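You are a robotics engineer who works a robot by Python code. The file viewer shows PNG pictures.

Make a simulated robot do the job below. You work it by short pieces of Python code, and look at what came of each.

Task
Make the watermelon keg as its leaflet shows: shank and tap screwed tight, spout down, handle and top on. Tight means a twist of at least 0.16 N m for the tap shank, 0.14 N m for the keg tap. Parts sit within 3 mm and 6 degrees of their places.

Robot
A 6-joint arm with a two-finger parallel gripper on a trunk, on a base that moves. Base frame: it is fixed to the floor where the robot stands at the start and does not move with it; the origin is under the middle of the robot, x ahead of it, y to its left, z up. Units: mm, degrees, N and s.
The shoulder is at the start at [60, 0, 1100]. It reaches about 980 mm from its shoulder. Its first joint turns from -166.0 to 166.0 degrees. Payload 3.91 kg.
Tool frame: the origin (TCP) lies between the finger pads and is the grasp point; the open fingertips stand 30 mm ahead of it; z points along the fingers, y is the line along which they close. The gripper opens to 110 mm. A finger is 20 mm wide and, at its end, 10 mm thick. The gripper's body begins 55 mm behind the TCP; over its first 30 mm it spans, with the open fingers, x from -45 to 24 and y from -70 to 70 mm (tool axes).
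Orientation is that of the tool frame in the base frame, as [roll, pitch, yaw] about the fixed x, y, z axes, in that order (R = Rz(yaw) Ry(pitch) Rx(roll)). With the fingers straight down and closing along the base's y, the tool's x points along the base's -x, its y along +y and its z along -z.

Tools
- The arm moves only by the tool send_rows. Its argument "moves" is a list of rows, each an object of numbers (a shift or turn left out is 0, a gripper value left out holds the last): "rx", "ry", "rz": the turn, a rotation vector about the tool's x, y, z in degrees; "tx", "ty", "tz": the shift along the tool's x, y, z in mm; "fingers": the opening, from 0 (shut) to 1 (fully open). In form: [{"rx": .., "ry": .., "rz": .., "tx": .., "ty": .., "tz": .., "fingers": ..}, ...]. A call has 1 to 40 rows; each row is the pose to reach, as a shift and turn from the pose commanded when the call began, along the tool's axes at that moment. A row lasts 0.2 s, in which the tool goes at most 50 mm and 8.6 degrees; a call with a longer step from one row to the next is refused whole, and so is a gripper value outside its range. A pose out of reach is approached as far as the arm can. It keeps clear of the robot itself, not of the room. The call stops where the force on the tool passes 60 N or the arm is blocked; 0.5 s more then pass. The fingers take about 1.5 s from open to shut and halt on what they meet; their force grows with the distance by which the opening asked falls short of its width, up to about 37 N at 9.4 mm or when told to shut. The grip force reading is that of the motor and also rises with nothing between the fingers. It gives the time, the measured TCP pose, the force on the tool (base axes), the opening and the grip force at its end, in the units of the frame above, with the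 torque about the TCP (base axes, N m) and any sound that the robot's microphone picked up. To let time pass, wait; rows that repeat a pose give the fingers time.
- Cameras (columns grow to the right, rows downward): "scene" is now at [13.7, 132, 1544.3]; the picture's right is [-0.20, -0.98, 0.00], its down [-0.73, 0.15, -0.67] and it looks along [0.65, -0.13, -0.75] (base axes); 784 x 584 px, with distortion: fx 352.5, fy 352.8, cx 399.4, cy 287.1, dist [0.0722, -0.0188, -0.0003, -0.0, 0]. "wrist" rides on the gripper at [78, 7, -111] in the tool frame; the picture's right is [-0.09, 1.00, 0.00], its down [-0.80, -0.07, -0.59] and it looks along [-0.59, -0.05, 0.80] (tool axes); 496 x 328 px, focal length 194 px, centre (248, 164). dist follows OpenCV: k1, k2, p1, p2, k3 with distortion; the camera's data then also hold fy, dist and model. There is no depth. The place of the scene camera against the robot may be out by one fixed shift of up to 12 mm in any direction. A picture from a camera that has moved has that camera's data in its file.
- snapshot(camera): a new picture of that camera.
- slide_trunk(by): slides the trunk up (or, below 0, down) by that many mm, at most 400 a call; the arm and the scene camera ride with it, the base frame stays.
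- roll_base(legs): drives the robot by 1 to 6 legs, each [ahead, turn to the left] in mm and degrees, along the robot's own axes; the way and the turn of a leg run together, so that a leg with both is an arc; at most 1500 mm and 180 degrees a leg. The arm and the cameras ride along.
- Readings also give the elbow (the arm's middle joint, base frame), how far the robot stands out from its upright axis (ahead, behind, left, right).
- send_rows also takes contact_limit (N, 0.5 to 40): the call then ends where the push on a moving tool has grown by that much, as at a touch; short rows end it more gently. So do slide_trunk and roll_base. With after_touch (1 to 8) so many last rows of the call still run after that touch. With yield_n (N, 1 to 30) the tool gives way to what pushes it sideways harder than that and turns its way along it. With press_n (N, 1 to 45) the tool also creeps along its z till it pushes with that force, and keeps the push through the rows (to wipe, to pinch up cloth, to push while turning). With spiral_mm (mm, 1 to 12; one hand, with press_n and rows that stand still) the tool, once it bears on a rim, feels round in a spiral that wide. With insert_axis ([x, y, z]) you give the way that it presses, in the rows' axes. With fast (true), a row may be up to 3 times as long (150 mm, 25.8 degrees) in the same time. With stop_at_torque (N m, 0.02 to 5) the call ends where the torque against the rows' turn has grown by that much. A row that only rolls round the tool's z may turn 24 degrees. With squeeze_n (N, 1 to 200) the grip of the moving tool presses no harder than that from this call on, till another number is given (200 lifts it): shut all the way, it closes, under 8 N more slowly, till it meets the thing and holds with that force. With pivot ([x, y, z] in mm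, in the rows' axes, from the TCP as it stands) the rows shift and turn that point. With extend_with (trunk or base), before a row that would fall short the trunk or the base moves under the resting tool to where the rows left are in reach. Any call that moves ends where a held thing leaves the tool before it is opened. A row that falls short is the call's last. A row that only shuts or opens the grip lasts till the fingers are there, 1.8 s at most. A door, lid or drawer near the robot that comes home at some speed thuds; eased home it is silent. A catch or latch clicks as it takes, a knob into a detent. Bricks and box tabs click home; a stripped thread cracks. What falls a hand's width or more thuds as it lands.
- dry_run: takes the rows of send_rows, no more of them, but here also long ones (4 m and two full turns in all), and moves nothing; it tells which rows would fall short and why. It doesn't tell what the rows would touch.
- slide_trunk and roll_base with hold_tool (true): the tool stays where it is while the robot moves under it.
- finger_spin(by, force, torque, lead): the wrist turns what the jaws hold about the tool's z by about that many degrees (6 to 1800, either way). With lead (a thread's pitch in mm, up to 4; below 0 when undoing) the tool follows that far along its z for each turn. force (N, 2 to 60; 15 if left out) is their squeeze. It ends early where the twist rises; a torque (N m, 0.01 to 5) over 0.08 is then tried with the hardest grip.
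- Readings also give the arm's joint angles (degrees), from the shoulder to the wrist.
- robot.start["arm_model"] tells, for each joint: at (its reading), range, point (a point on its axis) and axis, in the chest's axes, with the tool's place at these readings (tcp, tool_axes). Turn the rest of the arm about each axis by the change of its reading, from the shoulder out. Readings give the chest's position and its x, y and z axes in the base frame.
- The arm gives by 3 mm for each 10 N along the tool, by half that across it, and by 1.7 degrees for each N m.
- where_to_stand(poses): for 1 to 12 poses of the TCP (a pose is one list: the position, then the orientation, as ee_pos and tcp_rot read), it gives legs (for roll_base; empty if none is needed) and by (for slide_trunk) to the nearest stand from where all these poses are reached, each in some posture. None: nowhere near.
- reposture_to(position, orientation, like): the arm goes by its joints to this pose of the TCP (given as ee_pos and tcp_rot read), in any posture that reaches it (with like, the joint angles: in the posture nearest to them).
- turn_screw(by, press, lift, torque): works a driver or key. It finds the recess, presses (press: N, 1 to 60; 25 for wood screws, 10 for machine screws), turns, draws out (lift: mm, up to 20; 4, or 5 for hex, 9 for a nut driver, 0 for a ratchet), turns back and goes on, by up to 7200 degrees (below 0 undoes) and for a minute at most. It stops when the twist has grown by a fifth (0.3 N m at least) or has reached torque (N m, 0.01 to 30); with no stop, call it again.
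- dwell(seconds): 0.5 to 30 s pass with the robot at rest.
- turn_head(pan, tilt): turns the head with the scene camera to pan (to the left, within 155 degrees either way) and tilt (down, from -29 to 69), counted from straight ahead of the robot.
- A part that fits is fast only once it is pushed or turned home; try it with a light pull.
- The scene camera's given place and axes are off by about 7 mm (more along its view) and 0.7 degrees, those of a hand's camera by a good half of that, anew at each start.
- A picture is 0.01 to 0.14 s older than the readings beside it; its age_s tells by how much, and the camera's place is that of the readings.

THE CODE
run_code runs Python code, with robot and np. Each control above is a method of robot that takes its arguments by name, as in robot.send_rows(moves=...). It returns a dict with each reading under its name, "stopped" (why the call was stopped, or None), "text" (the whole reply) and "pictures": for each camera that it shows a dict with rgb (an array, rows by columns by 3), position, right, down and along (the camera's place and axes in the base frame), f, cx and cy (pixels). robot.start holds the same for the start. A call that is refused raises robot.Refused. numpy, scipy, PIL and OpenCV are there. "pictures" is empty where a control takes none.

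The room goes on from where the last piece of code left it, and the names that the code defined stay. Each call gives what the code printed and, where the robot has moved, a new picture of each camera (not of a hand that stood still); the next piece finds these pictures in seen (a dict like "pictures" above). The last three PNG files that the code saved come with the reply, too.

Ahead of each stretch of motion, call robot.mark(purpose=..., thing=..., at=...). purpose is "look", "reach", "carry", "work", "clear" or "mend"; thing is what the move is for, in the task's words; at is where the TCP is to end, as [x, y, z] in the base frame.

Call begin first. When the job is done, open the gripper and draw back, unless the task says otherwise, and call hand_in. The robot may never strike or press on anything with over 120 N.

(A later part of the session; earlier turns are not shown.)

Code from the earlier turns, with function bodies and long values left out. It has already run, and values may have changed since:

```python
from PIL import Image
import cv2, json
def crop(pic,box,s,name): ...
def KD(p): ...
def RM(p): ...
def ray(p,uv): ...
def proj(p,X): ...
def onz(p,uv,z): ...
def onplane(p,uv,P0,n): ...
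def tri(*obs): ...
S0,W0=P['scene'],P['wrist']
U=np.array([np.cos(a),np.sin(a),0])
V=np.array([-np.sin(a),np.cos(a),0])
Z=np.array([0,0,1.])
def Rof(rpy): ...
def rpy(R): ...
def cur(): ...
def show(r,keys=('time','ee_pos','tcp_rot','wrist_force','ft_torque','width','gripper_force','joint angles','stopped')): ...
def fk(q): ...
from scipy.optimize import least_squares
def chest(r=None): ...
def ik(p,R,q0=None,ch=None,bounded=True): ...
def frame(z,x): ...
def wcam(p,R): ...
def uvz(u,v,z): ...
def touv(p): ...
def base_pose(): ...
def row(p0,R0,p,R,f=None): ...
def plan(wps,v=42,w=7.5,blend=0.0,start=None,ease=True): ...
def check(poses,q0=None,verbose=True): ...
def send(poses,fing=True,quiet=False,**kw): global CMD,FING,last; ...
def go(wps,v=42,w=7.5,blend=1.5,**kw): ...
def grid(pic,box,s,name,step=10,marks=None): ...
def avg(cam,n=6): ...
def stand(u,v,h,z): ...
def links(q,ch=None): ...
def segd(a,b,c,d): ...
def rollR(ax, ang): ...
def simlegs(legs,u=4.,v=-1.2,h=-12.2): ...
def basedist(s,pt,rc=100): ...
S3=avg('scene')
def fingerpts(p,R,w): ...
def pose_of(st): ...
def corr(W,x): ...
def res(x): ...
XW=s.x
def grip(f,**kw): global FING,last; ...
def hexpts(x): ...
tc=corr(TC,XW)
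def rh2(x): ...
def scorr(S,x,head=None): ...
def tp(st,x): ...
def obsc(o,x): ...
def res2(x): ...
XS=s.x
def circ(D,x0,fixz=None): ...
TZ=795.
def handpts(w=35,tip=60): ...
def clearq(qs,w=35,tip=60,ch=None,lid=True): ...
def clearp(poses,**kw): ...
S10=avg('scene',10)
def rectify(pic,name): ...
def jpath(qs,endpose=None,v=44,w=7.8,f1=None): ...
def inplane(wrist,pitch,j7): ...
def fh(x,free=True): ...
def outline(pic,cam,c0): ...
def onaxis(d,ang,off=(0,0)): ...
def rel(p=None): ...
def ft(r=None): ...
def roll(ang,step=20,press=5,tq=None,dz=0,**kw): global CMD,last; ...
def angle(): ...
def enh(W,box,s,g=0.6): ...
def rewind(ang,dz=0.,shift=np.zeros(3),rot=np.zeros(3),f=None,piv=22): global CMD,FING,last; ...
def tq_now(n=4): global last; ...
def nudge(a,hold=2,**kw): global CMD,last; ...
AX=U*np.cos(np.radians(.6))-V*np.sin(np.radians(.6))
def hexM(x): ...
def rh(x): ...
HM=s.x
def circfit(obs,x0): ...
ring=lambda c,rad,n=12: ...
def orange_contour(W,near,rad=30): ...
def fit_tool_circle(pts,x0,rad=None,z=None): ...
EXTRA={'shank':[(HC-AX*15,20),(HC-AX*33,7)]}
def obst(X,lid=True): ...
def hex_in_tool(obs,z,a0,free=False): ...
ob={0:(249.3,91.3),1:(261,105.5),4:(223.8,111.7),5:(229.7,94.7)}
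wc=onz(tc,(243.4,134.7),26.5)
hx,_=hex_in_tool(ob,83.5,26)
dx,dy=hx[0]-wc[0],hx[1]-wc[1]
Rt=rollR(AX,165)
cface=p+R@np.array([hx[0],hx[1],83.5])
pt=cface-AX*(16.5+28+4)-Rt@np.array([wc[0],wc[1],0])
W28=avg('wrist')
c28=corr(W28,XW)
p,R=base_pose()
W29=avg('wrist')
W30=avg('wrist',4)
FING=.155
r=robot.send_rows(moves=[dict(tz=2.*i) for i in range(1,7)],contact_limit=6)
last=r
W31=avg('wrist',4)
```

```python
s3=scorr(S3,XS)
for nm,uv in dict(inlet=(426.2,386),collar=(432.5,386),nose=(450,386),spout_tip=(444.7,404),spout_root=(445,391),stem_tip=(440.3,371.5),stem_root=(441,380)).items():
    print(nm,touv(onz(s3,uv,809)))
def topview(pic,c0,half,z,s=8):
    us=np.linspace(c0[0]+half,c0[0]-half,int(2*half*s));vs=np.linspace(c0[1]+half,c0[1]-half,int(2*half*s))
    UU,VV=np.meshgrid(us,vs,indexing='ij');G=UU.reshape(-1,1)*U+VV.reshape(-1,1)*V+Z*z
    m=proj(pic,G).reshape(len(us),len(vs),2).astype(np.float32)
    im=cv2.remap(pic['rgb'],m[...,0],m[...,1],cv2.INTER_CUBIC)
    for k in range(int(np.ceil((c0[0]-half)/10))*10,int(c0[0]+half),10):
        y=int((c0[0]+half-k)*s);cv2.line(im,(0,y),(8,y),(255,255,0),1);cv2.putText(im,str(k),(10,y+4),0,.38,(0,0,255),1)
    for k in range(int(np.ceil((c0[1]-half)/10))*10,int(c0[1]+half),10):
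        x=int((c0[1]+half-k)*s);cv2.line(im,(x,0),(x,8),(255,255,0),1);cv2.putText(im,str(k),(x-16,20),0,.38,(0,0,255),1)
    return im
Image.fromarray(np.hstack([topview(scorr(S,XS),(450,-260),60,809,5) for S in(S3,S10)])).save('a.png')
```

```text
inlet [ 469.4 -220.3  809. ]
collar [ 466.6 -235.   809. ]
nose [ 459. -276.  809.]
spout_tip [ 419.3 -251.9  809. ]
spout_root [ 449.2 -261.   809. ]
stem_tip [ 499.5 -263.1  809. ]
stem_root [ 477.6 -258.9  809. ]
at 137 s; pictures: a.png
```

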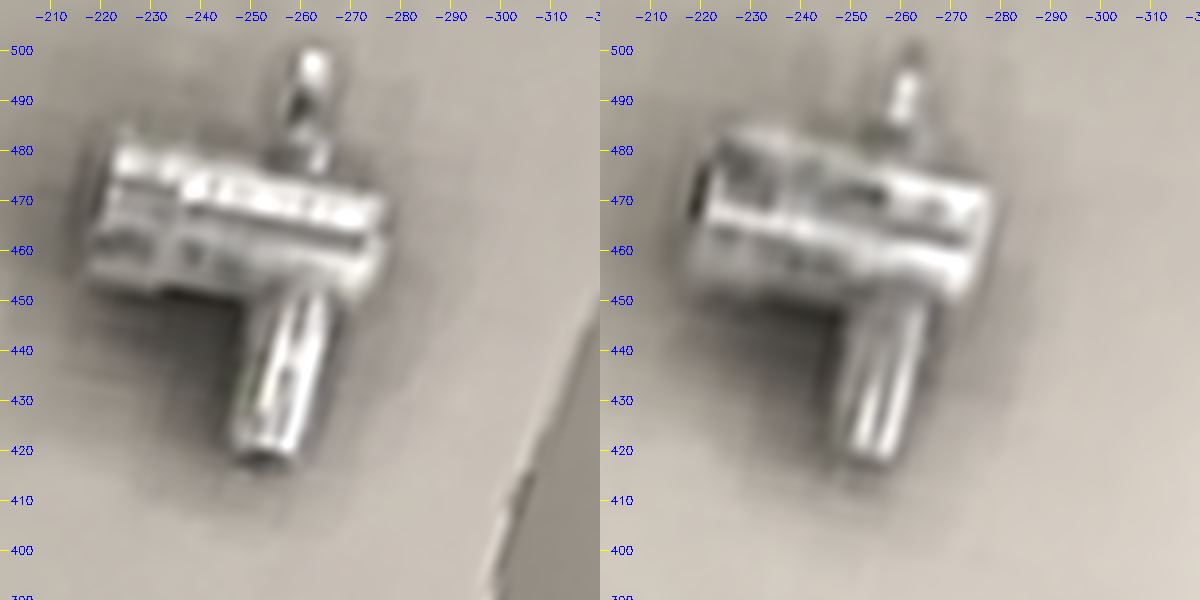

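```python
TA=U*np.sin(np.radians(10.6))+V*np.cos(np.radians(10.6));TI=uvz(469.3,-220.3,809)
def tapgrasp(TI,TA,tilt=30,s_tip=11,h=-6.5,back=0):
    t=np.radians(tilt);z=TA*np.sin(t)-Z*np.cos(t);R=frame(z,Z)
    return TI-TA*s_tip+Z*h-z*(30+back),R
def tilted(az,pitch):
    """tool pitched from straight down toward azimuth az (deg from U), camera on the lower side"""
    h=U*np.cos(np.radians(az))+V*np.sin(np.radians(az));t=np.radians(pitch)
    return frame(h*np.sin(t)-Z*np.cos(t),-h*np.cos(t)-Z*np.sin(t))
for back in(70,0):
    p,R=tapgrasp(TI,TA,back=back)
    for g in([10,50,0,110,-80,-30,0],[10,50,0,110,80,30,0],[10,50,0,110,80,-30,0],[10,50,0,110,-80,30,0]):
        print(back,ik(p,R,g))
for uv in((450,-270),(440,-330)):
  for az in(0,-8,-20):
    R=tilted(az,60);p=uvz(*uv,TZ+11)-R[:,2]*27;q,e=ik(p,R,[0,60,0,120,0,-60,0]);print('setdown',uv,az,q,e,clearq([q],w=28,tip=30))
  R=frame(-Z,V);q,e=ik(uvz(*uv,855),R,[0,60,0,120,0,15,80]);print('regrip',q,e)
```

```text
70 (array([  19.4,   50.2,    0. ,  111.9, -124.8,  -37. , -149.7]), 0.0)
70 (array([ 19.4,  50.2,   0. , 111.8,  55.1,  37. ,  30.4]), 0.0)
70 (array([ 19.4,  50.2,   0. , 111.8,  55.1,  37. ,  30.4]), 0.0)
70 (array([ 19.4,  50.2,   0. , 111.8,  55.1,  37. ,  30.4]), 0.0)
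0 (array([  15.3,   58.2,    0. ,  109.3, -115. ,  -33.3, -156.8]), 0.0)
0 (array([ 15.3,  58.2,   0. , 109.3,  65. ,  33.3,  23.2]), 0.0)
0 (array([ 15.3,  58.2,   0. , 109.3,  65. ,  33.3,  23.2]), 0.0)
0 (array([ 15.3,  58.2,   0. , 109.3,  65. ,  33.3,  23.2]), 0.0)
setdown (450, -270) 0 [ 10.9  71.2   0.  133.9  -9.9 -84.7  -4.8] 0.0 {'melon': 232, 'leaf': 98, 'table': 1, 'wall': 450, 'lid': 58, 'shank': 227, 'arm_melon': 282, 'arm_leaf': 270, 'arm_table': 322, 'arm_wall': 478, 'arm_lid': 109, 'arm_shank': 284}
setdown (450, -270) -8 [  4.9  71.4   0.  134.2   2.3 -85.5   1.1] 0.0 {'melon': 226, 'leaf': 95, 'table': 1, 'wall': 447, 'lid': 50, 'shank': 215, 'arm_melon': 262, 'arm_leaf': 268, 'arm_table': 290, 'arm_wall': 472, 'arm_lid': 100, 'arm_shank': 262}
setdown (450, -270) -20 [ -3.8  70.8   0.  133.   20.2 -82.2   9.3] 0.0 {'melon': 208, 'leaf': 90, 'table': 1, 'wall': 443, 'lid': 38, 'shank': 198, 'arm_melon': 239, 'arm_leaf': 259, 'arm_table': 292, 'arm_wall': 472, 'arm_lid': 87, 'arm_shank': 232}
regrip [  6.   50.3   0.  114.3   0.   15.4  83.4] 0.0
setdown (440, -330) 0 [ 23.6  70.8   0.  132.8 -20.9 -81.9  -9.5] 0.0 {'melon': 274, 'leaf': 108, 'table': 1, 'wall': 460, 'lid': 88, 'shank': 271, 'arm_melon': 336, 'arm_leaf': 280, 'arm_table': 389, 'arm_wall': 505, 'arm_lid': 132, 'arm_shank': 339}
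setdown (440, -330) -8 [ 18.   71.2   0.  133.9  -9.1 -84.7  -4.4] 0.0 {'melon': 262, 'leaf': 105, 'table': 1, 'wall': 457, 'lid': 80, 'shank': 259, 'arm_melon': 312, 'arm_leaf': 278, 'arm_table': 354, 'arm_wall': 491, 'arm_lid': 122, 'arm_shank': 315}
setdown (440, -330) -20 [  9.   71.2   0.  133.9   9.1 -84.7   4.5] 0.0 {'melon': 244, 'leaf': 100, 'table': 1, 'wall': 453, 'lid': 68, 'shank': 243, 'arm_melon': 275, 'arm_leaf': 268, 'arm_table': 322, 'arm_wall': 476, 'arm_lid': 106, 'arm_shank': 276}
regrip [ 13.5  50.3   0.  114.2   0.   15.5  76. ] 0.0
at 137 s; pictures: none, as the robot has not moved
```

```python
EXTRA['tap']=[(TI-TA*s_,15) for s_ in(8,28,48)]
pg,Rg=tapgrasp(TI,TA,back=60);qg,_=ik(pg,Rg,[19,50,0,110,55,37,30])
p,R=cur();qa,_=ik(p-AX*45,R);qa2,_=ik(uvz(455,-95,985),frame(U*np.cos(.25)-Z*np.sin(.25),-Z))
qm=np.array([-2,41,0,130,38,-25,10.]);print(qa2)
ps,Q=jpath([last['joint angles'],qa,qa2,qm,qg],(pg,Rg),f1=0.42)
ps=[(a,b,min(.42,FING+(.42-FING)*max(0,i-2)/8)) for i,(a,b,_) in enumerate(ps)]
print(len(ps),clearq(Q[2:],w=46,tip=30))
for (p_,R_,f),q in zip(ps,Q): print(touv(p_),q)
p0_,R0_=base_pose();print(robot.dry_run(moves=[row(p0_,R0_,p,R) for p,R,f in ps])['text'])
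```

```text
[-24.9  50.4   0.  141.   23.6 -86.1   4.7]
23 {'melon': 82, 'leaf': 80, 'table': 54, 'wall': 379, 'lid': 66, 'shank': 58, 'tap': 31, 'arm_melon': 194, 'arm_leaf': 170, 'arm_table': 203, 'arm_wall': 408, 'arm_lid': 138, 'arm_shank': 199, 'arm_tap': 197}
[511.3 -55.5 967.3] [-27.7  61.4   0.  126.1  28.2 -97.2 -11.5]
[475.1 -66.1 964. ] [-28.8  60.4   0.  132.5  29.  -98.3  -6.6]
[461.3 -77.5 973.8] [-27.4  56.1   0.  137.4  26.3 -94.1  -0.9]
[455.2 -90.  983.7] [-25.5  51.3   0.  140.8  23.8 -88.    4. ]
[ 462.8 -112.9  980. ] [-22.6  48.3   0.  140.7  24.1 -79.6   5.9]
[ 470.7 -138.8  972.9] [-19.5  46.3   0.  139.6  25.5 -71.3   6.8]
[ 476.3 -164.5  965.1] [-16.5  44.7   0.  138.3  27.4 -63.3   7.3]
[ 479.4 -188.7  957. ] [-13.5  43.5   0.  136.7  29.4 -55.5   7.7]
[ 480.1 -210.6  948.9] [-10.5  42.4   0.  135.1  31.6 -47.8   8.1]
[ 478.8 -229.5  940.9] [ -7.6  41.7   0.  133.5  33.7 -40.2   8.6]
[ 475.8 -244.9  933. ] [ -4.9  41.2   0.  131.8  35.8 -32.8   9.1]
[ 471.4 -256.7  925. ] [ -2.2  41.    0.  130.1  37.8 -25.6   9.9]
[ 466.4 -265.   917.1] [  0.2  41.1   0.  128.5  39.7 -18.7  11. ]
[ 461.9 -270.8  910. ] [  2.6  41.4   0.  126.8  41.6 -12.   12.4]
[ 458.2 -274.6  903.8] [  4.9  42.    0.  125.1  43.4  -5.5  14. ]
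[ 455.5 -276.8  898.4] [  7.   42.7   0.  123.3  45.2   0.8  15.8]
[ 453.7 -277.7  893.9] [  9.1  43.7   0.  121.5  47.1   6.9  17.7]
[ 452.9 -277.7  890.1] [ 11.1  44.8   0.  119.7  48.9  12.9  19.8]
[ 453.1 -277.2  886.9] [ 13.1  46.1   0.  117.8  50.7  18.7  22. ]
[ 454.2 -276.5  884.4] [ 15.   47.6   0.  115.8  52.6  24.5  24.3]
[ 456.1 -275.8  882.3] [ 16.8  49.3   0.  113.8  54.5  30.2  26.6]
[ 458.  -275.4  881. ] [ 18.2  50.6   0.  112.3  55.9  34.4  28.5]
[ 459.  -275.3  880.4] [ 18.8  51.3   0.  111.6  56.5  36.3  29.3]
every row is in reach
at 137 s; pictures: scene, wrist
```

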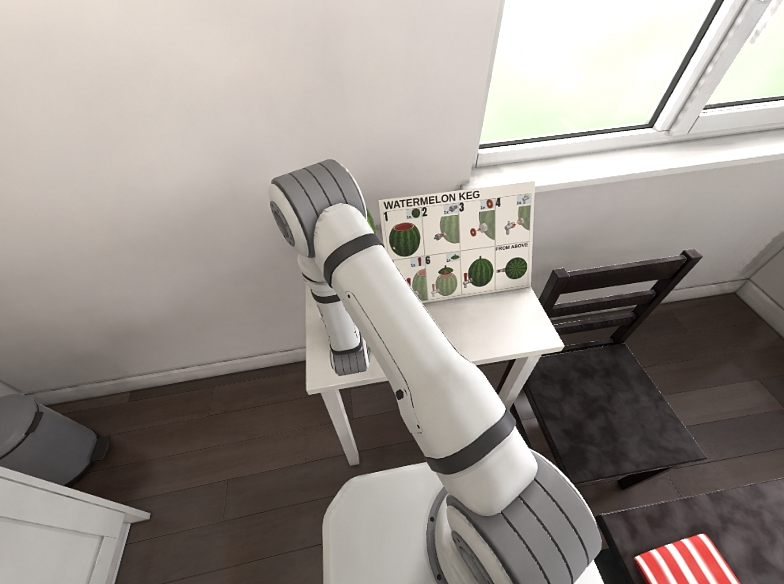

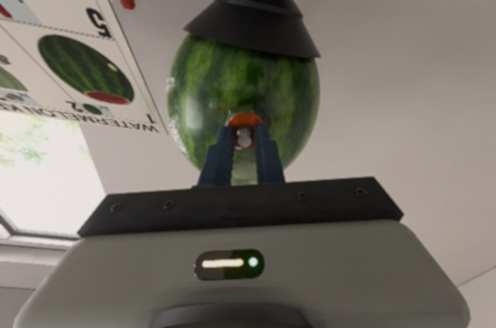

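```python
p,R=cur()
robot.mark(purpose='clear',thing='washer',at=(p-AX*50).tolist())
r=go([(p-AX*50,R,0.2)],v=25)
W32=avg('wrist',4);ST32=last
ps,Q=jpath([last['joint angles'],qa2,qm,qg],(pg,Rg),f1=0.42);cl=clearq(Q,w=46,tip=30);print(cl)
robot.mark(purpose='reach',thing='keg tap',at=pg.tolist())
r=send(ps)
W33=avg('wrist');S33=avg('scene');ST33=last;c33=corr(W33,XW)
grid(W32,(210,80,280,140),10,'a.png',5)
grid(W33,(190,60,320,170),9,'b.png',5,marks=proj(c33,[TI,TI-TA*15,TI-TA*56]))
```

```text
{'time': 138.9, 'ee_pos': [485.0, 44.0, 968.2], 'tcp_rot': [-91.0, 75.3, -79.3], 'wrist_force': [-0.1, -0.2, -0.1], 'ft_torque': [0.01, 0.02, 0.0], 'width': 22.0, 'gripper_force': 0.1, 'joint angles': [-29.3, 61.2, 0.0, 130.2, 29.8, -99.7, -9.1], 'stopped': None}
{'melon': 74, 'leaf': 80, 'table': 54, 'wall': 379, 'lid': 47, 'shank': 41, 'tap': 31, 'arm_melon': 194, 'arm_leaf': 170, 'arm_table': 203, 'arm_wall': 408, 'arm_lid': 116, 'arm_shank': 199, 'arm_tap': 197}
{'time': 143.9, 'ee_pos': [507.1, -173.0, 881.2], 'tcp_rot': [-179.7, -30.1, 91.6], 'wrist_force': [0.8, 0.5, -0.6], 'ft_torque': [0.0, 0.0, -0.02], 'width': 46.4, 'gripper_force': 0.2, 'joint angles': [19.0, 51.3, 0.0, 111.2, 55.7, 36.8, 30.1], 'stopped': None}
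at 144 s; pictures: scene, wrist, a.png, b.png
```

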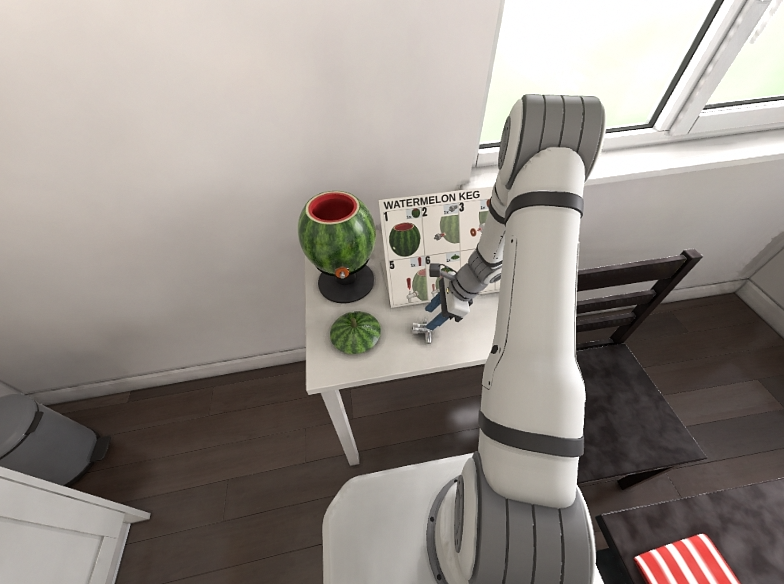

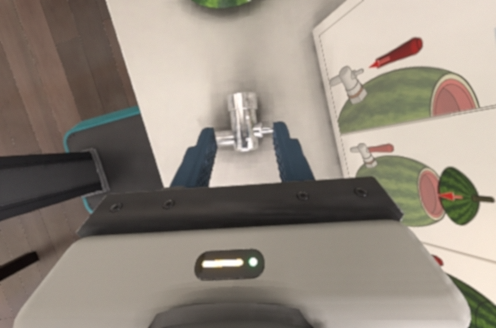

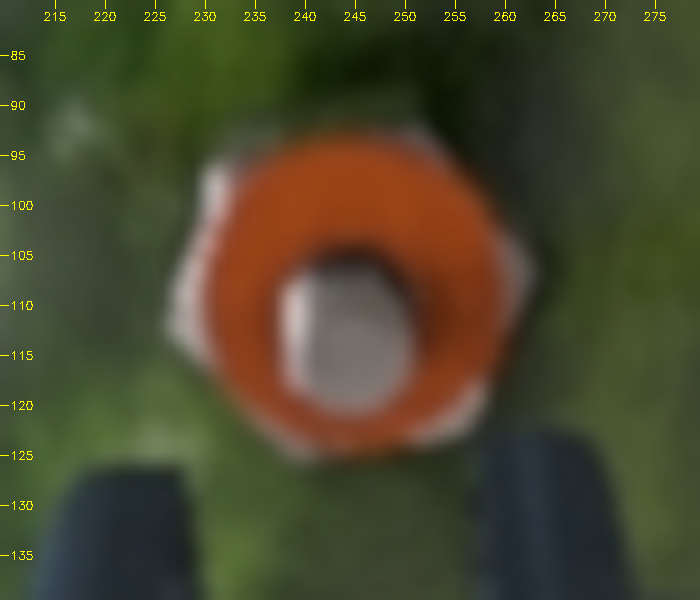

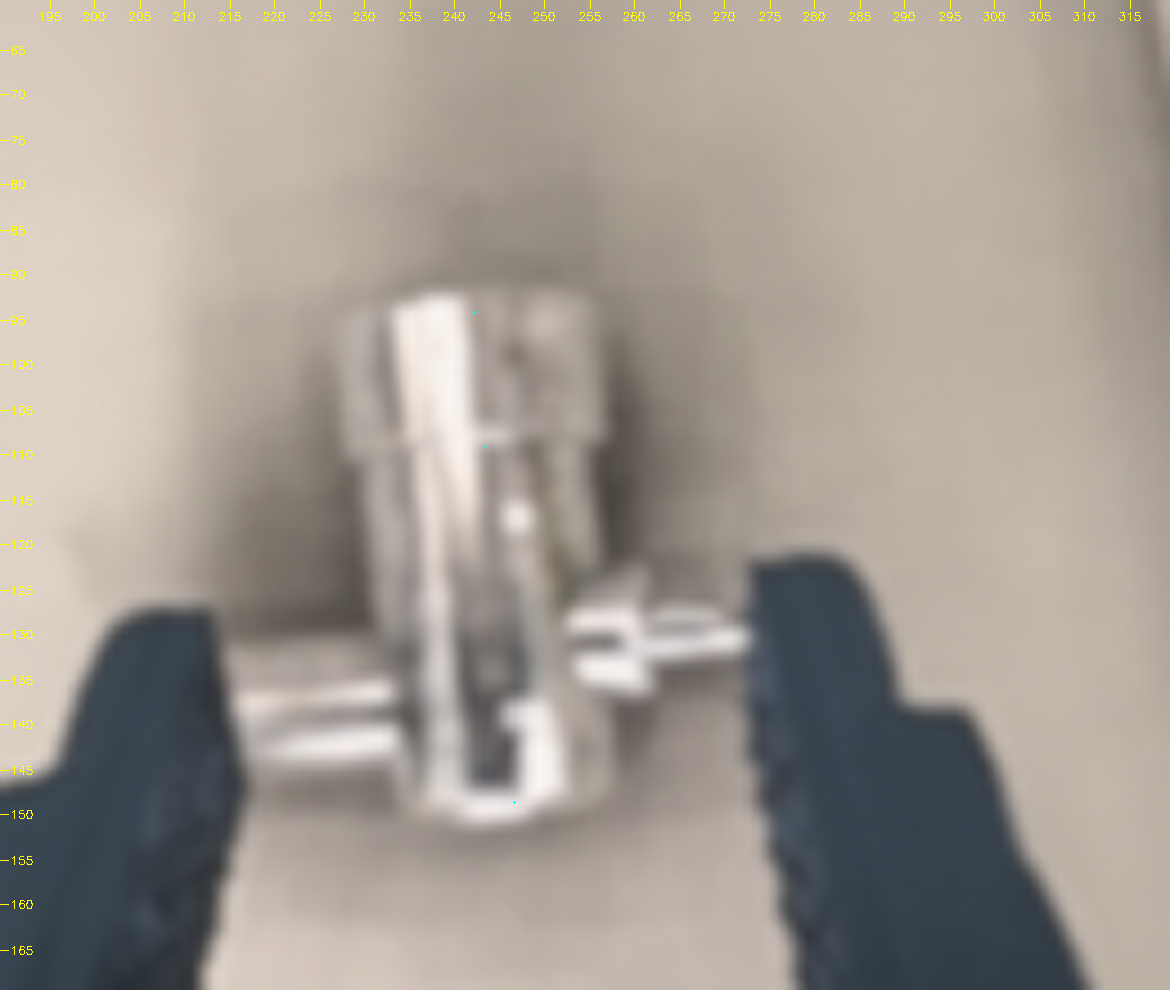

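```python
A_=[onz(c33,uv,809.5) for uv in [(241.5,93.3),(242.5,109),(245.3,148.3),(227.3,102),(256.5,100),(254,129.8)]]
print([touv(a) for a in A_])
TA=(A_[0]-A_[2]);TA/=np.linalg.norm(TA);print(np.degrees(np.arctan2(TA@U,TA@V)),np.linalg.norm(A_[3]-A_[4]))
TI=A_[0]
pg,Rg=tapgrasp(TI,TA,s_tip=10.5,h=-6)
pm,_=tapgrasp(TI,TA,s_tip=10.5,h=-6,back=25);pm=pm+TA*5
robot.mark(purpose='reach',thing='keg tap',at=pg.tolist())
CMD=None
r=go([(pm,Rg),(pg,Rg)],v=8,blend=1,contact_limit=5)
W34=avg('wrist',4);ST34=last
print(touv(cur()[0]),touv(pg))
grid(W34,(195,95,305,190),10,'a.png',5)
```

```text
[array([ 468.9, -219.4,  809.5]), array([ 465.7, -234.8,  809.5]), array([ 457.8, -274.6,  809.5]), array([ 452.4, -223.7,  809.5]), array([ 481.9, -230. ,  809.5]), array([ 471.6, -258.4,  809.5])]
11.41754564517603 30.161445201975077
{'time': 147.4, 'ee_pos': [506.8, -141.3, 831.4], 'tcp_rot': [179.8, -30.1, 90.7], 'wrist_force': [-0.4, 0.1, 1.4], 'ft_torque': [0.04, 0.05, -0.01], 'width': 46.4, 'gripper_force': 0.0, 'joint angles': [15.2, 57.6, 0.0, 109.8, 66.1, 33.2, 23.1], 'stopped': "stopped in row 10: the force on the tool changed by as much as was asked; the commanded pose now lies on the row's line, as far along as the tool got"}
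[ 465.5 -245.2  831.4] [ 463.9 -244.4  829.5]
at 147 s; pictures: scene, wrist, a.png
```

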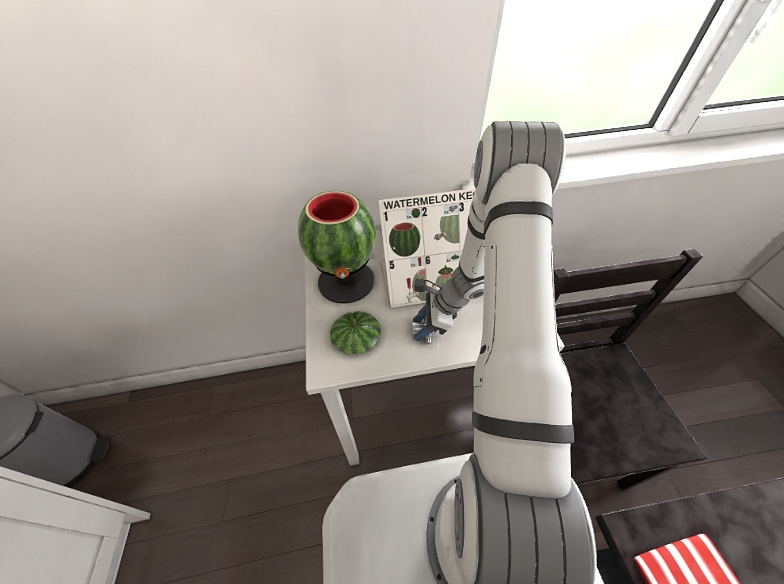

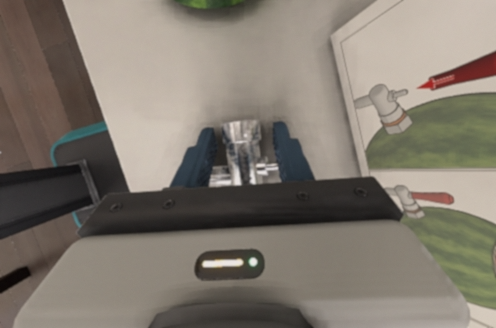

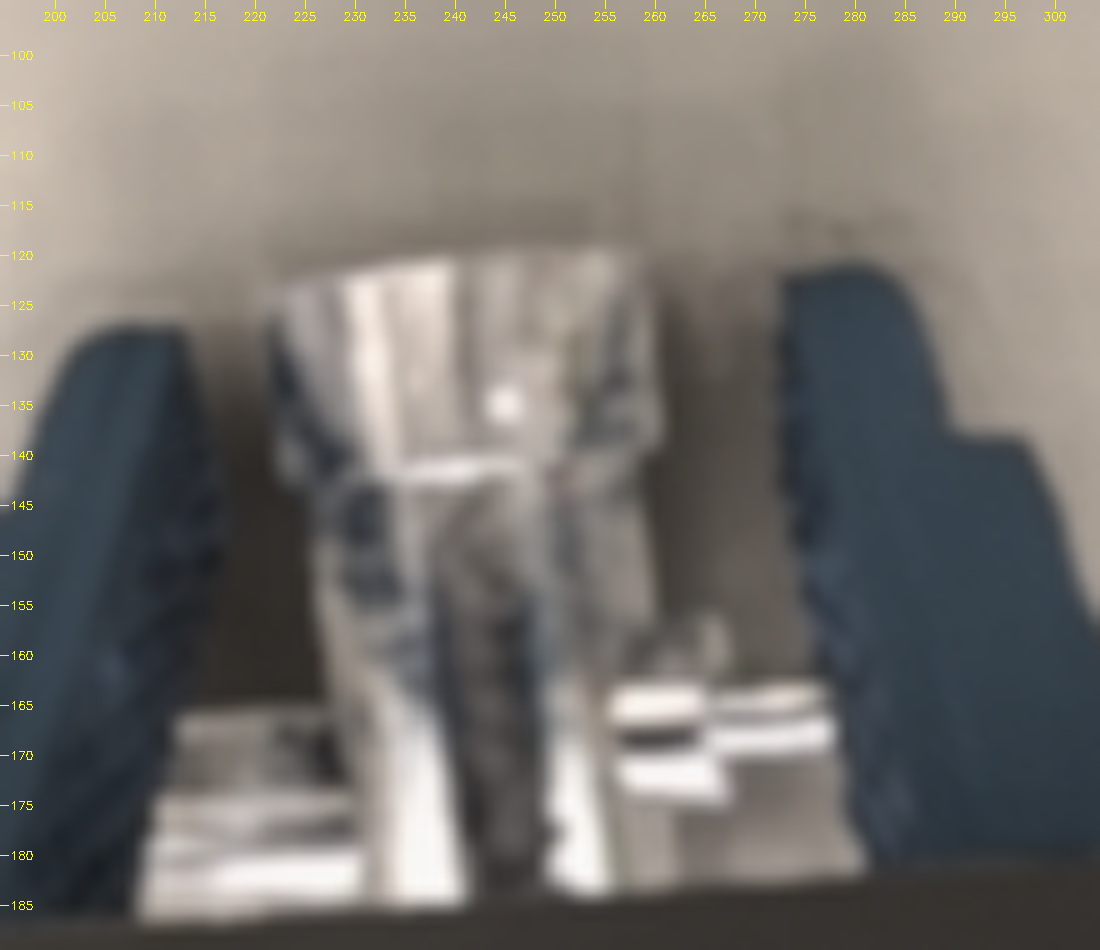

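```python
TZ=800.
p,R=cur()
robot.mark(purpose='reach',thing='keg tap',at=(p+Z*1.5).tolist())
r=send([(p+Z*1.8-R[:,1]*1.3,R,FING)])
r=grip(0,squeeze_n=200)
W35=avg('wrist',4);ST35=last
p,R=cur()
robot.mark(purpose='carry',thing='keg tap',at=(p+Z*45).tolist())
CMD=None
r=go([(p+Z*45,R)],v=20)
W36=avg('wrist');S36=avg('scene');ST36=last
grid(W35,(195,95,305,190),9,'a.png',5);grid(W36,(195,95,305,190),9,'b.png',5);grid(S36,(390,255,470,345),10,'c.png',5)
```

```text
{'time': 147.8, 'ee_pos': [503.4, -141.9, 832.3], 'tcp_rot': [179.8, -30.1, 90.7], 'wrist_force': [0.2, -0.1, 0.0], 'ft_torque': [-0.01, 0.0, 0.01], 'width': 46.4, 'gripper_force': 0.0, 'joint angles': [15.3, 57.4, 0.0, 110.3, 66.5, 33.1, 22.6], 'stopped': None}
{'time': 148.6, 'ee_pos': [504.4, -142.4, 833.1], 'tcp_rot': [179.8, -30.1, 90.7], 'wrist_force': [0.4, 0.6, 1.5], 'ft_torque': [0.0, 0.01, -0.01], 'width': 28.9, 'gripper_force': 37.1, 'joint angles': [15.2, 57.3, 0.0, 110.3, 66.3, 33.1, 22.7], 'stopped': None}
{'time': 149.7, 'ee_pos': [504.3, -141.4, 878.5], 'tcp_rot': [179.7, -30.1, 90.7], 'wrist_force': [0.2, -0.7, -0.9], 'ft_torque': [-0.02, 0.03, 0.02], 'width': 28.8, 'gripper_force': 37.2, 'joint angles': [15.2, 51.1, 0.0, 112.9, 61.6, 34.7, 28.5], 'stopped': None}
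at 150 s; pictures: scene, wrist, a.png, b.png, c.png
```

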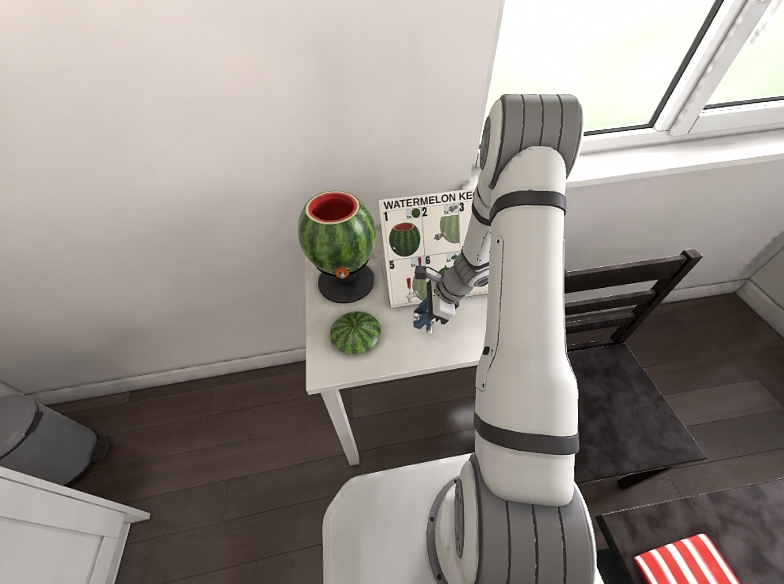

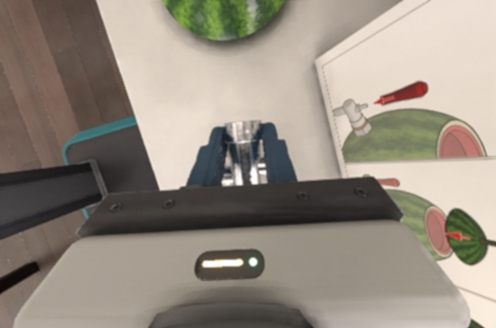

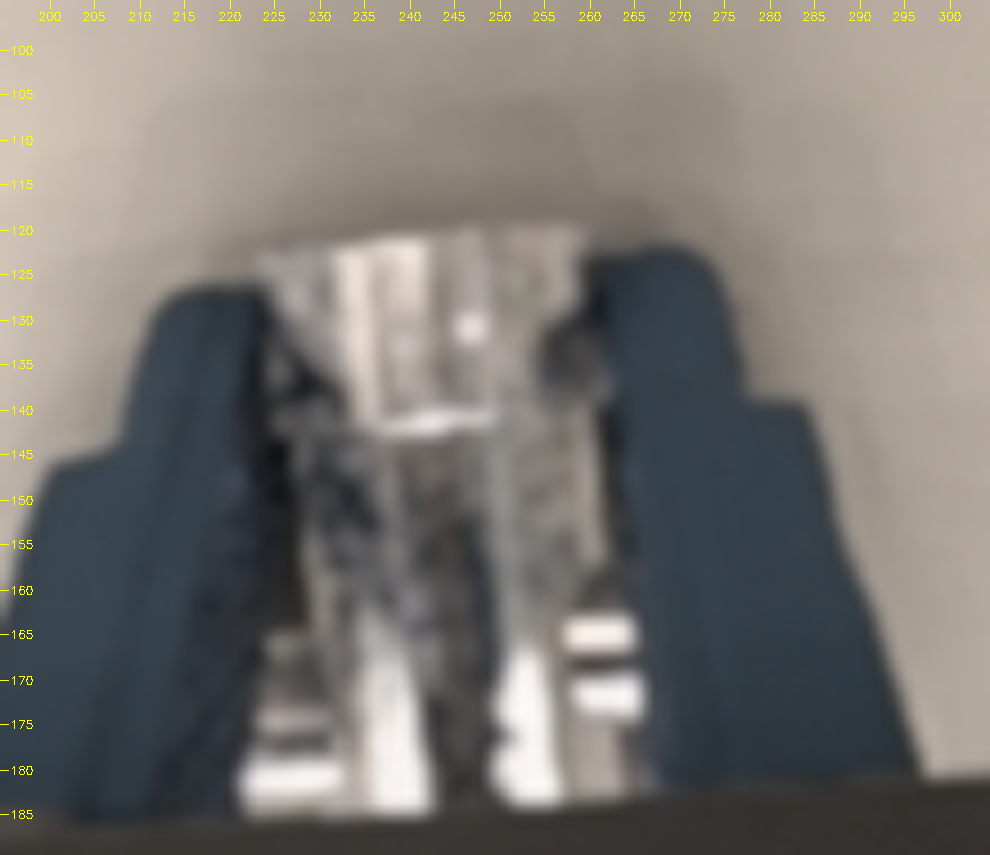

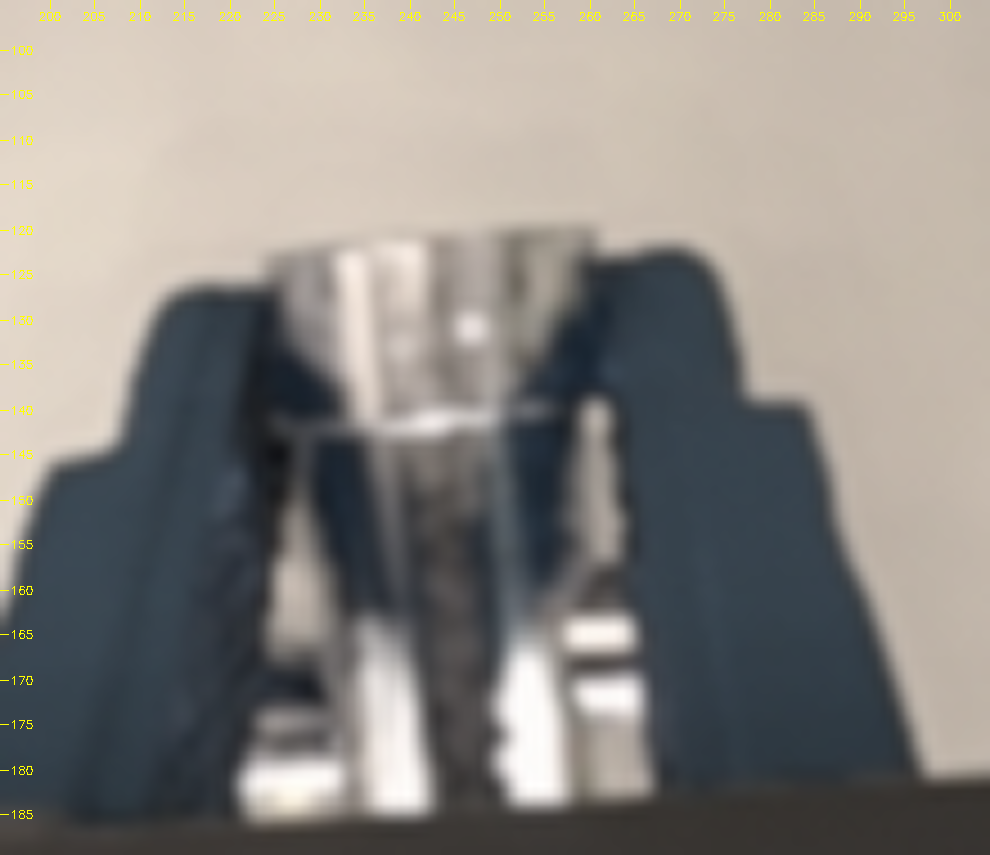

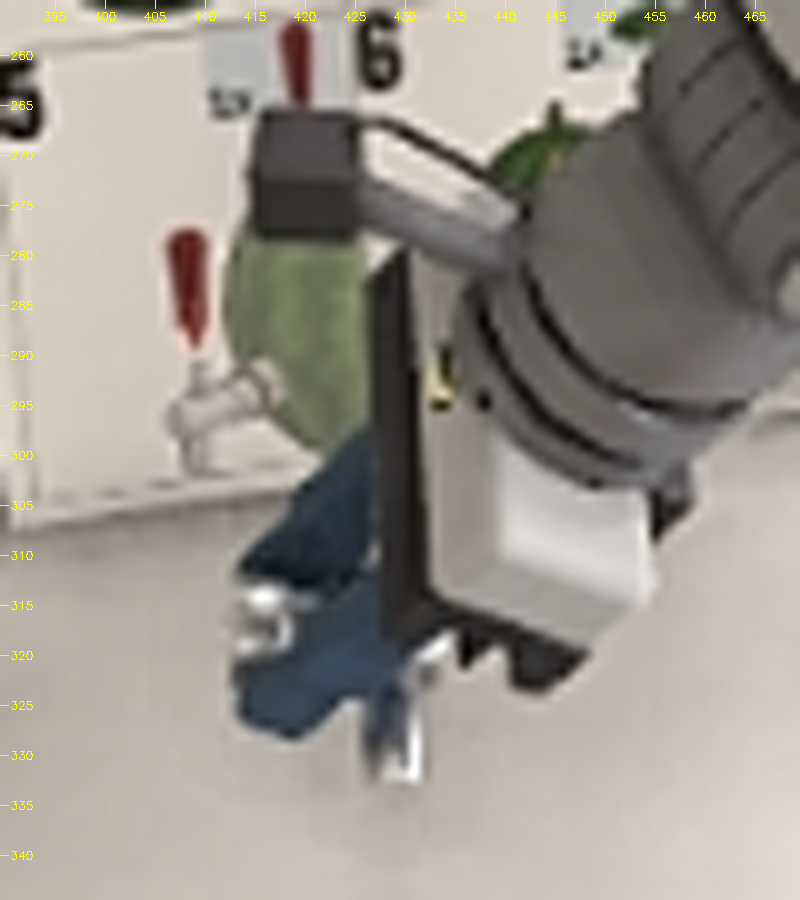

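```python
o_,d_=ray(tc,(242.3,121.1));dep=29.8*W0['f']/36.6;Pin=o_+d_*dep/(d_@RM(tc)[:,2]);print('inlet in tool',Pin)
p35,R35=pose_of(ST35);print(R35.T@(TI+Z*6-p35))
pit=64.5;Rs=tilted(-8,pit);SP=uvz(447,-280,TZ)
pset=SP-Rs@Pin;pup=pset+Z*22
qs_,e=ik(pup,Rs,[5,68,0,134,2,-85,1]);print(qs_,e)
qm=np.array([10,47,0,126,28,-22,14.])
ps,Q=jpath([last['joint angles'],qm,qs_],(pup,Rs))
EXTRA.pop('tap',None)
print(len(ps),clearq(Q,w=29,tip=35))
# held tap's lowest point on the way
a_t=np.array([np.cos(np.radians(25.5)),0,np.sin(np.radians(25.5))])
TP=np.array([Pin-a_t*s_+np.array([0,y,0]) for s_,y in[(0,0),(56,0),(44,-44),(36,37)]])
print([round(min((p+R@x)[2] for x in TP)-TZ) for p,R,_ in ps])
for (p_,R_,f),q in zip(ps,Q): print(touv(p_),q)
p0_,R0_=base_pose();print(robot.dry_run(moves=[row(p0_,R0_,p,R) for p,R,f in ps]+[row(p0_,R0_,pset,Rs)])['text'])
```

```text
inlet in tool [ 9.2 -0.4 35.8]
[14.6  0.5 28.8]
[  7.   70.3   0.  137.4   0.5 -92.2   0.2] 0.0
18 {'melon': 134, 'leaf': 74, 'table': 24, 'wall': 379, 'lid': 64, 'shank': 151, 'arm_melon': 213, 'arm_leaf': 169, 'arm_table': 157, 'arm_wall': 408, 'arm_lid': 115, 'arm_shank': 234}
[46, 43, 38, 34, 31, 30, 31, 34, 39, 47, 54, 58, 58, 55, 47, 36, 26, 22]
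[ 459.4 -251.4  876.2] [ 14.9  50.5   0.  113.6  59.7  32.   27.7]
[ 453.3 -263.2  872.7] [ 14.3  49.5   0.  115.1  56.   26.4  26.2]
[ 448.6 -275.5  869.7] [ 13.6  48.7   0.  116.5  52.3  20.8  24.6]
[ 445.4 -287.9  867.5] [ 13.   48.1   0.  117.9  48.6  15.   23.1]
[ 444.  -299.9  866.3] [ 12.5  47.7   0.  119.3  44.9   9.1  21.5]
[ 444.4 -311.4  866.3] [ 11.9  47.3   0.  120.7  41.3   3.1  20. ]
[ 446.7 -321.7  867.6] [ 11.4  47.1   0.  122.1  37.8  -3.1  18.4]
[ 450.8 -330.7  870.6] [ 10.8  47.    0.  123.5  34.3  -9.5  16.9]
[ 456.6 -338.   875.5] [ 10.4  47.    0.  124.8  30.9 -16.1  15.3]
[ 464.  -343.4  882.4] [  9.9  47.    0.  126.2  27.6 -22.9  13.8]
[ 470.7 -346.2  888.5] [  9.5  47.4   0.  127.5  24.3 -30.   12.2]
[ 475.2 -345.5  891.1] [  9.1  48.5   0.  128.9  20.8 -37.6  10.6]
[ 476.8 -340.8  890. ] [  8.7  50.5   0.  130.4  17.2 -45.9   8.9]
[ 474.4 -331.9  884.7] [  8.2  53.3   0.  131.9  13.4 -55.    7. ]
[ 466.3 -318.3  875.3] [  7.8  57.2   0.  133.5   9.5 -65.2   5.1]
[ 450.2 -300.1  862.2] [  7.4  62.5   0.  135.3   5.3 -76.8   2.9]
[ 430.6 -283.7  850.8] [  7.1  67.6   0.  136.7   2.  -87.    1.1]
[ 419.  -275.6  845.7] [  7.   70.3   0.  137.4   0.5 -92.2   0.2]
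every row is in reach
at 150 s; pictures: scene, wrist
```

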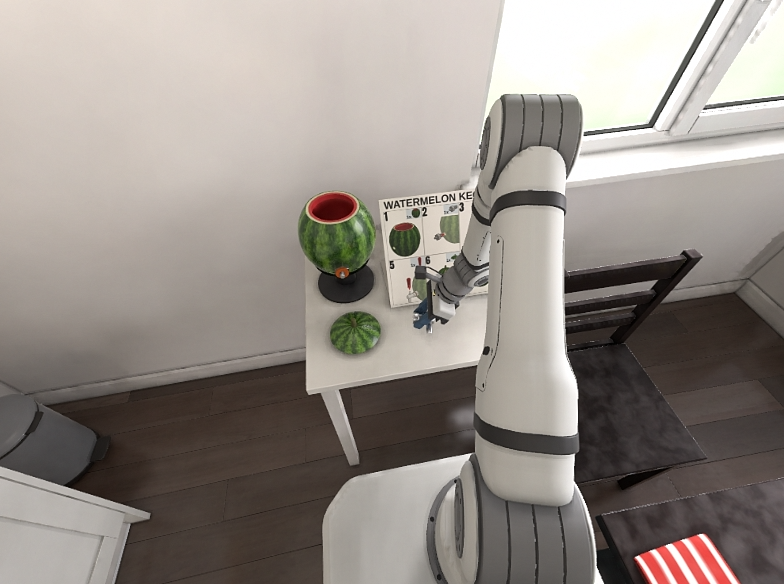

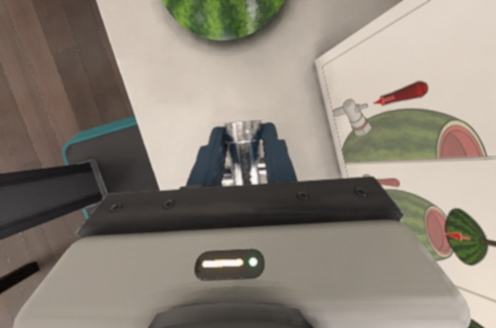

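```python
robot.mark(purpose='carry',thing='keg tap',at=pset.tolist())
r=send(ps)
W37=avg('wrist',4);S37=avg('scene',4);ST37=last
print(touv(cur()[0]))
grid(W37,(195,85,305,190),9,'a.png',5)
p,R=base_pose()
r=send(plan([(p-Z*27,R)],v=2.5,ease=False),contact_limit=4)
print(touv(cur()[0]),touv(pset))
W38=avg('wrist',4);ST38=last
grid(W38,(195,85,305,190),9,'b.png',5)
```

```text
{'time': 153.7, 'ee_pos': [465.0, -180.1, 843.4], 'tcp_rot': [179.9, 64.5, -175.8], 'wrist_force': [0.0, -0.6, -1.8], 'ft_torque': [-0.02, 0.04, 0.01], 'width': 28.8, 'gripper_force': 37.4, 'joint angles': [6.8, 70.5, 0.0, 137.5, 0.4, -92.6, 0.3], 'stopped': None}
[ 416.4 -274.3  843.4]
{'time': 156.4, 'ee_pos': [467.8, -180.5, 823.7], 'tcp_rot': [179.9, 64.5, -175.9], 'wrist_force': [0.4, -0.1, -1.4], 'ft_torque': [0.0, 0.05, -0.04], 'width': 28.8, 'gripper_force': 36.7, 'joint angles': [6.9, 73.7, 0.0, 134.8, 0.4, -93.0, 0.2], 'stopped': "stopped in row 11: the force on the tool changed by as much as was asked; the commanded pose now lies on the row's line, as far along as the tool got"}
[ 419.1 -275.3  823.7] [ 419.  -275.6  823.7]
at 156 s; pictures: scene, wrist, a.png, b.png
```

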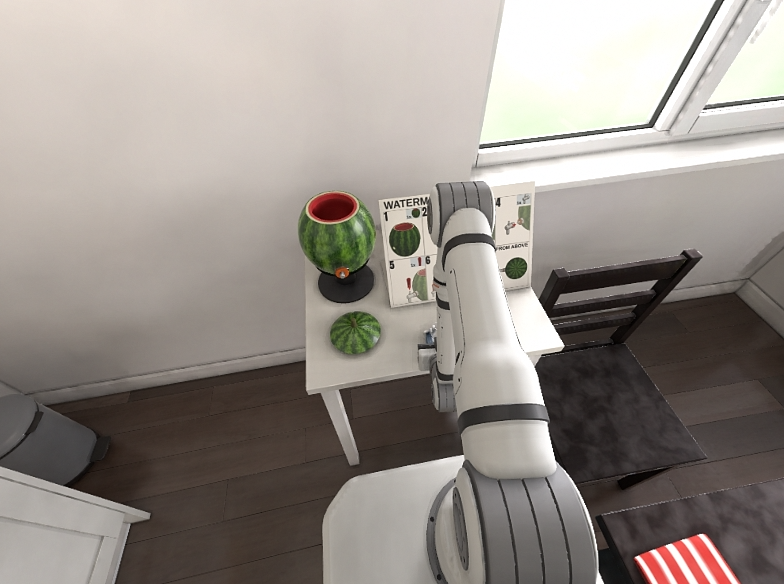

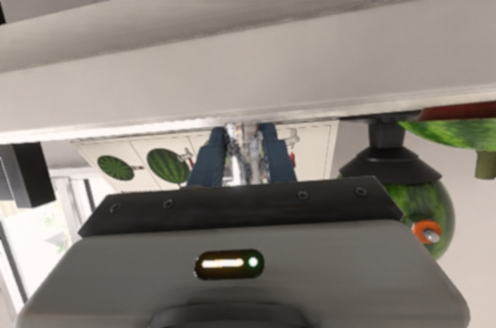

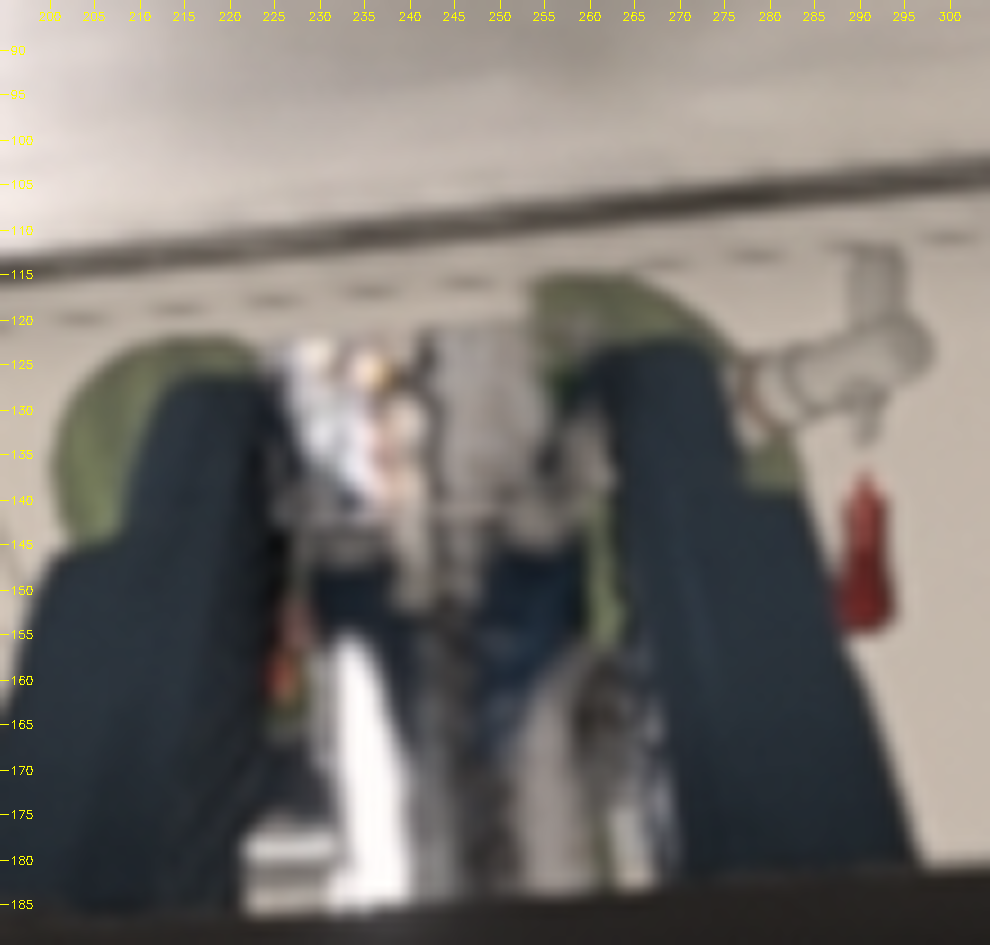

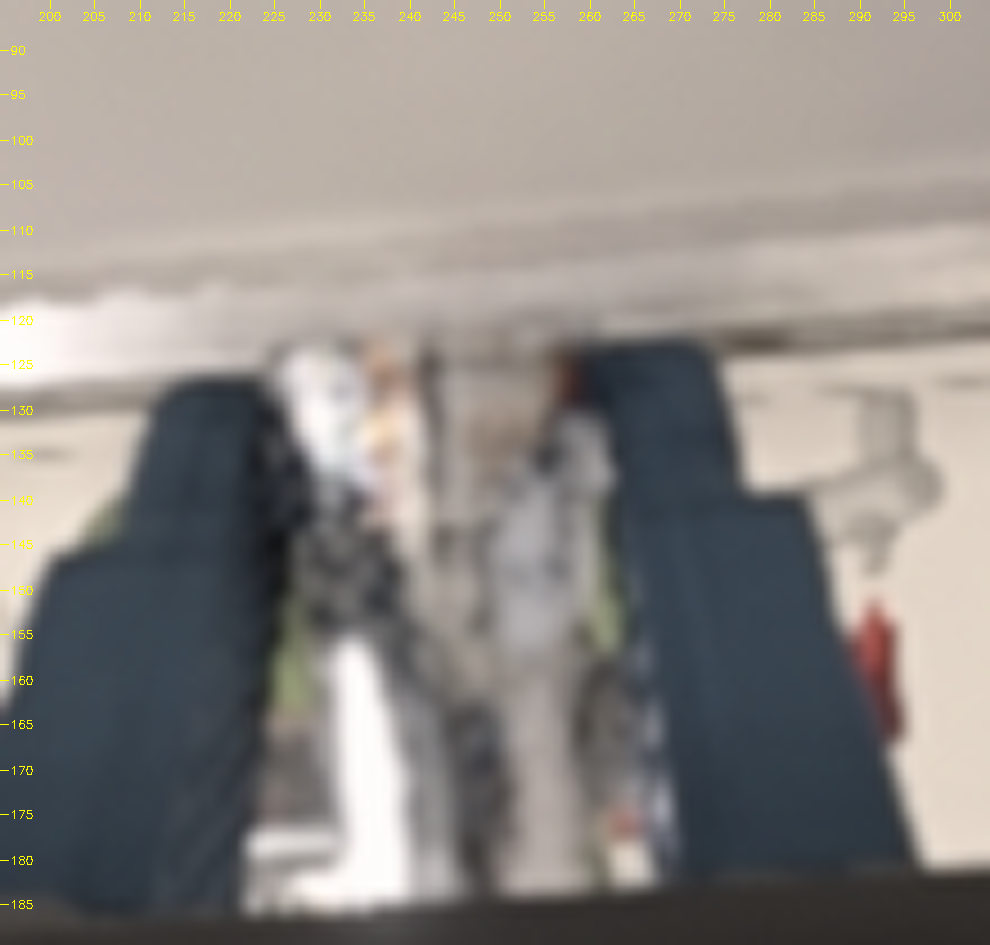

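```python
robot.mark(purpose='clear',thing='keg tap',at=cur()[0].tolist())
r=robot.send_rows(moves=[dict(fingers=0.29),dict(fingers=0.36)]);last=r;FING=.36;show(r)
W39=avg('wrist',4);ST39=last
grid(W39,(195,95,305,190),9,'a.png',5);grid(W38,(380,90,496,200),8,'b.png',10)
```

```text
{'time': 157.1, 'ee_pos': [468.1, -180.5, 823.4], 'tcp_rot': [179.9, 64.4, -175.9], 'wrist_force': [0.0, -0.4, 0.2], 'ft_torque': [-0.04, 0.04, 0.04], 'width': 40.0, 'gripper_force': 0.0, 'joint angles': [6.9, 73.7, 0.0, 134.7, 0.3, -92.9, 0.2], 'stopped': None}
at 157 s; pictures: scene, wrist, a.png, b.png
```

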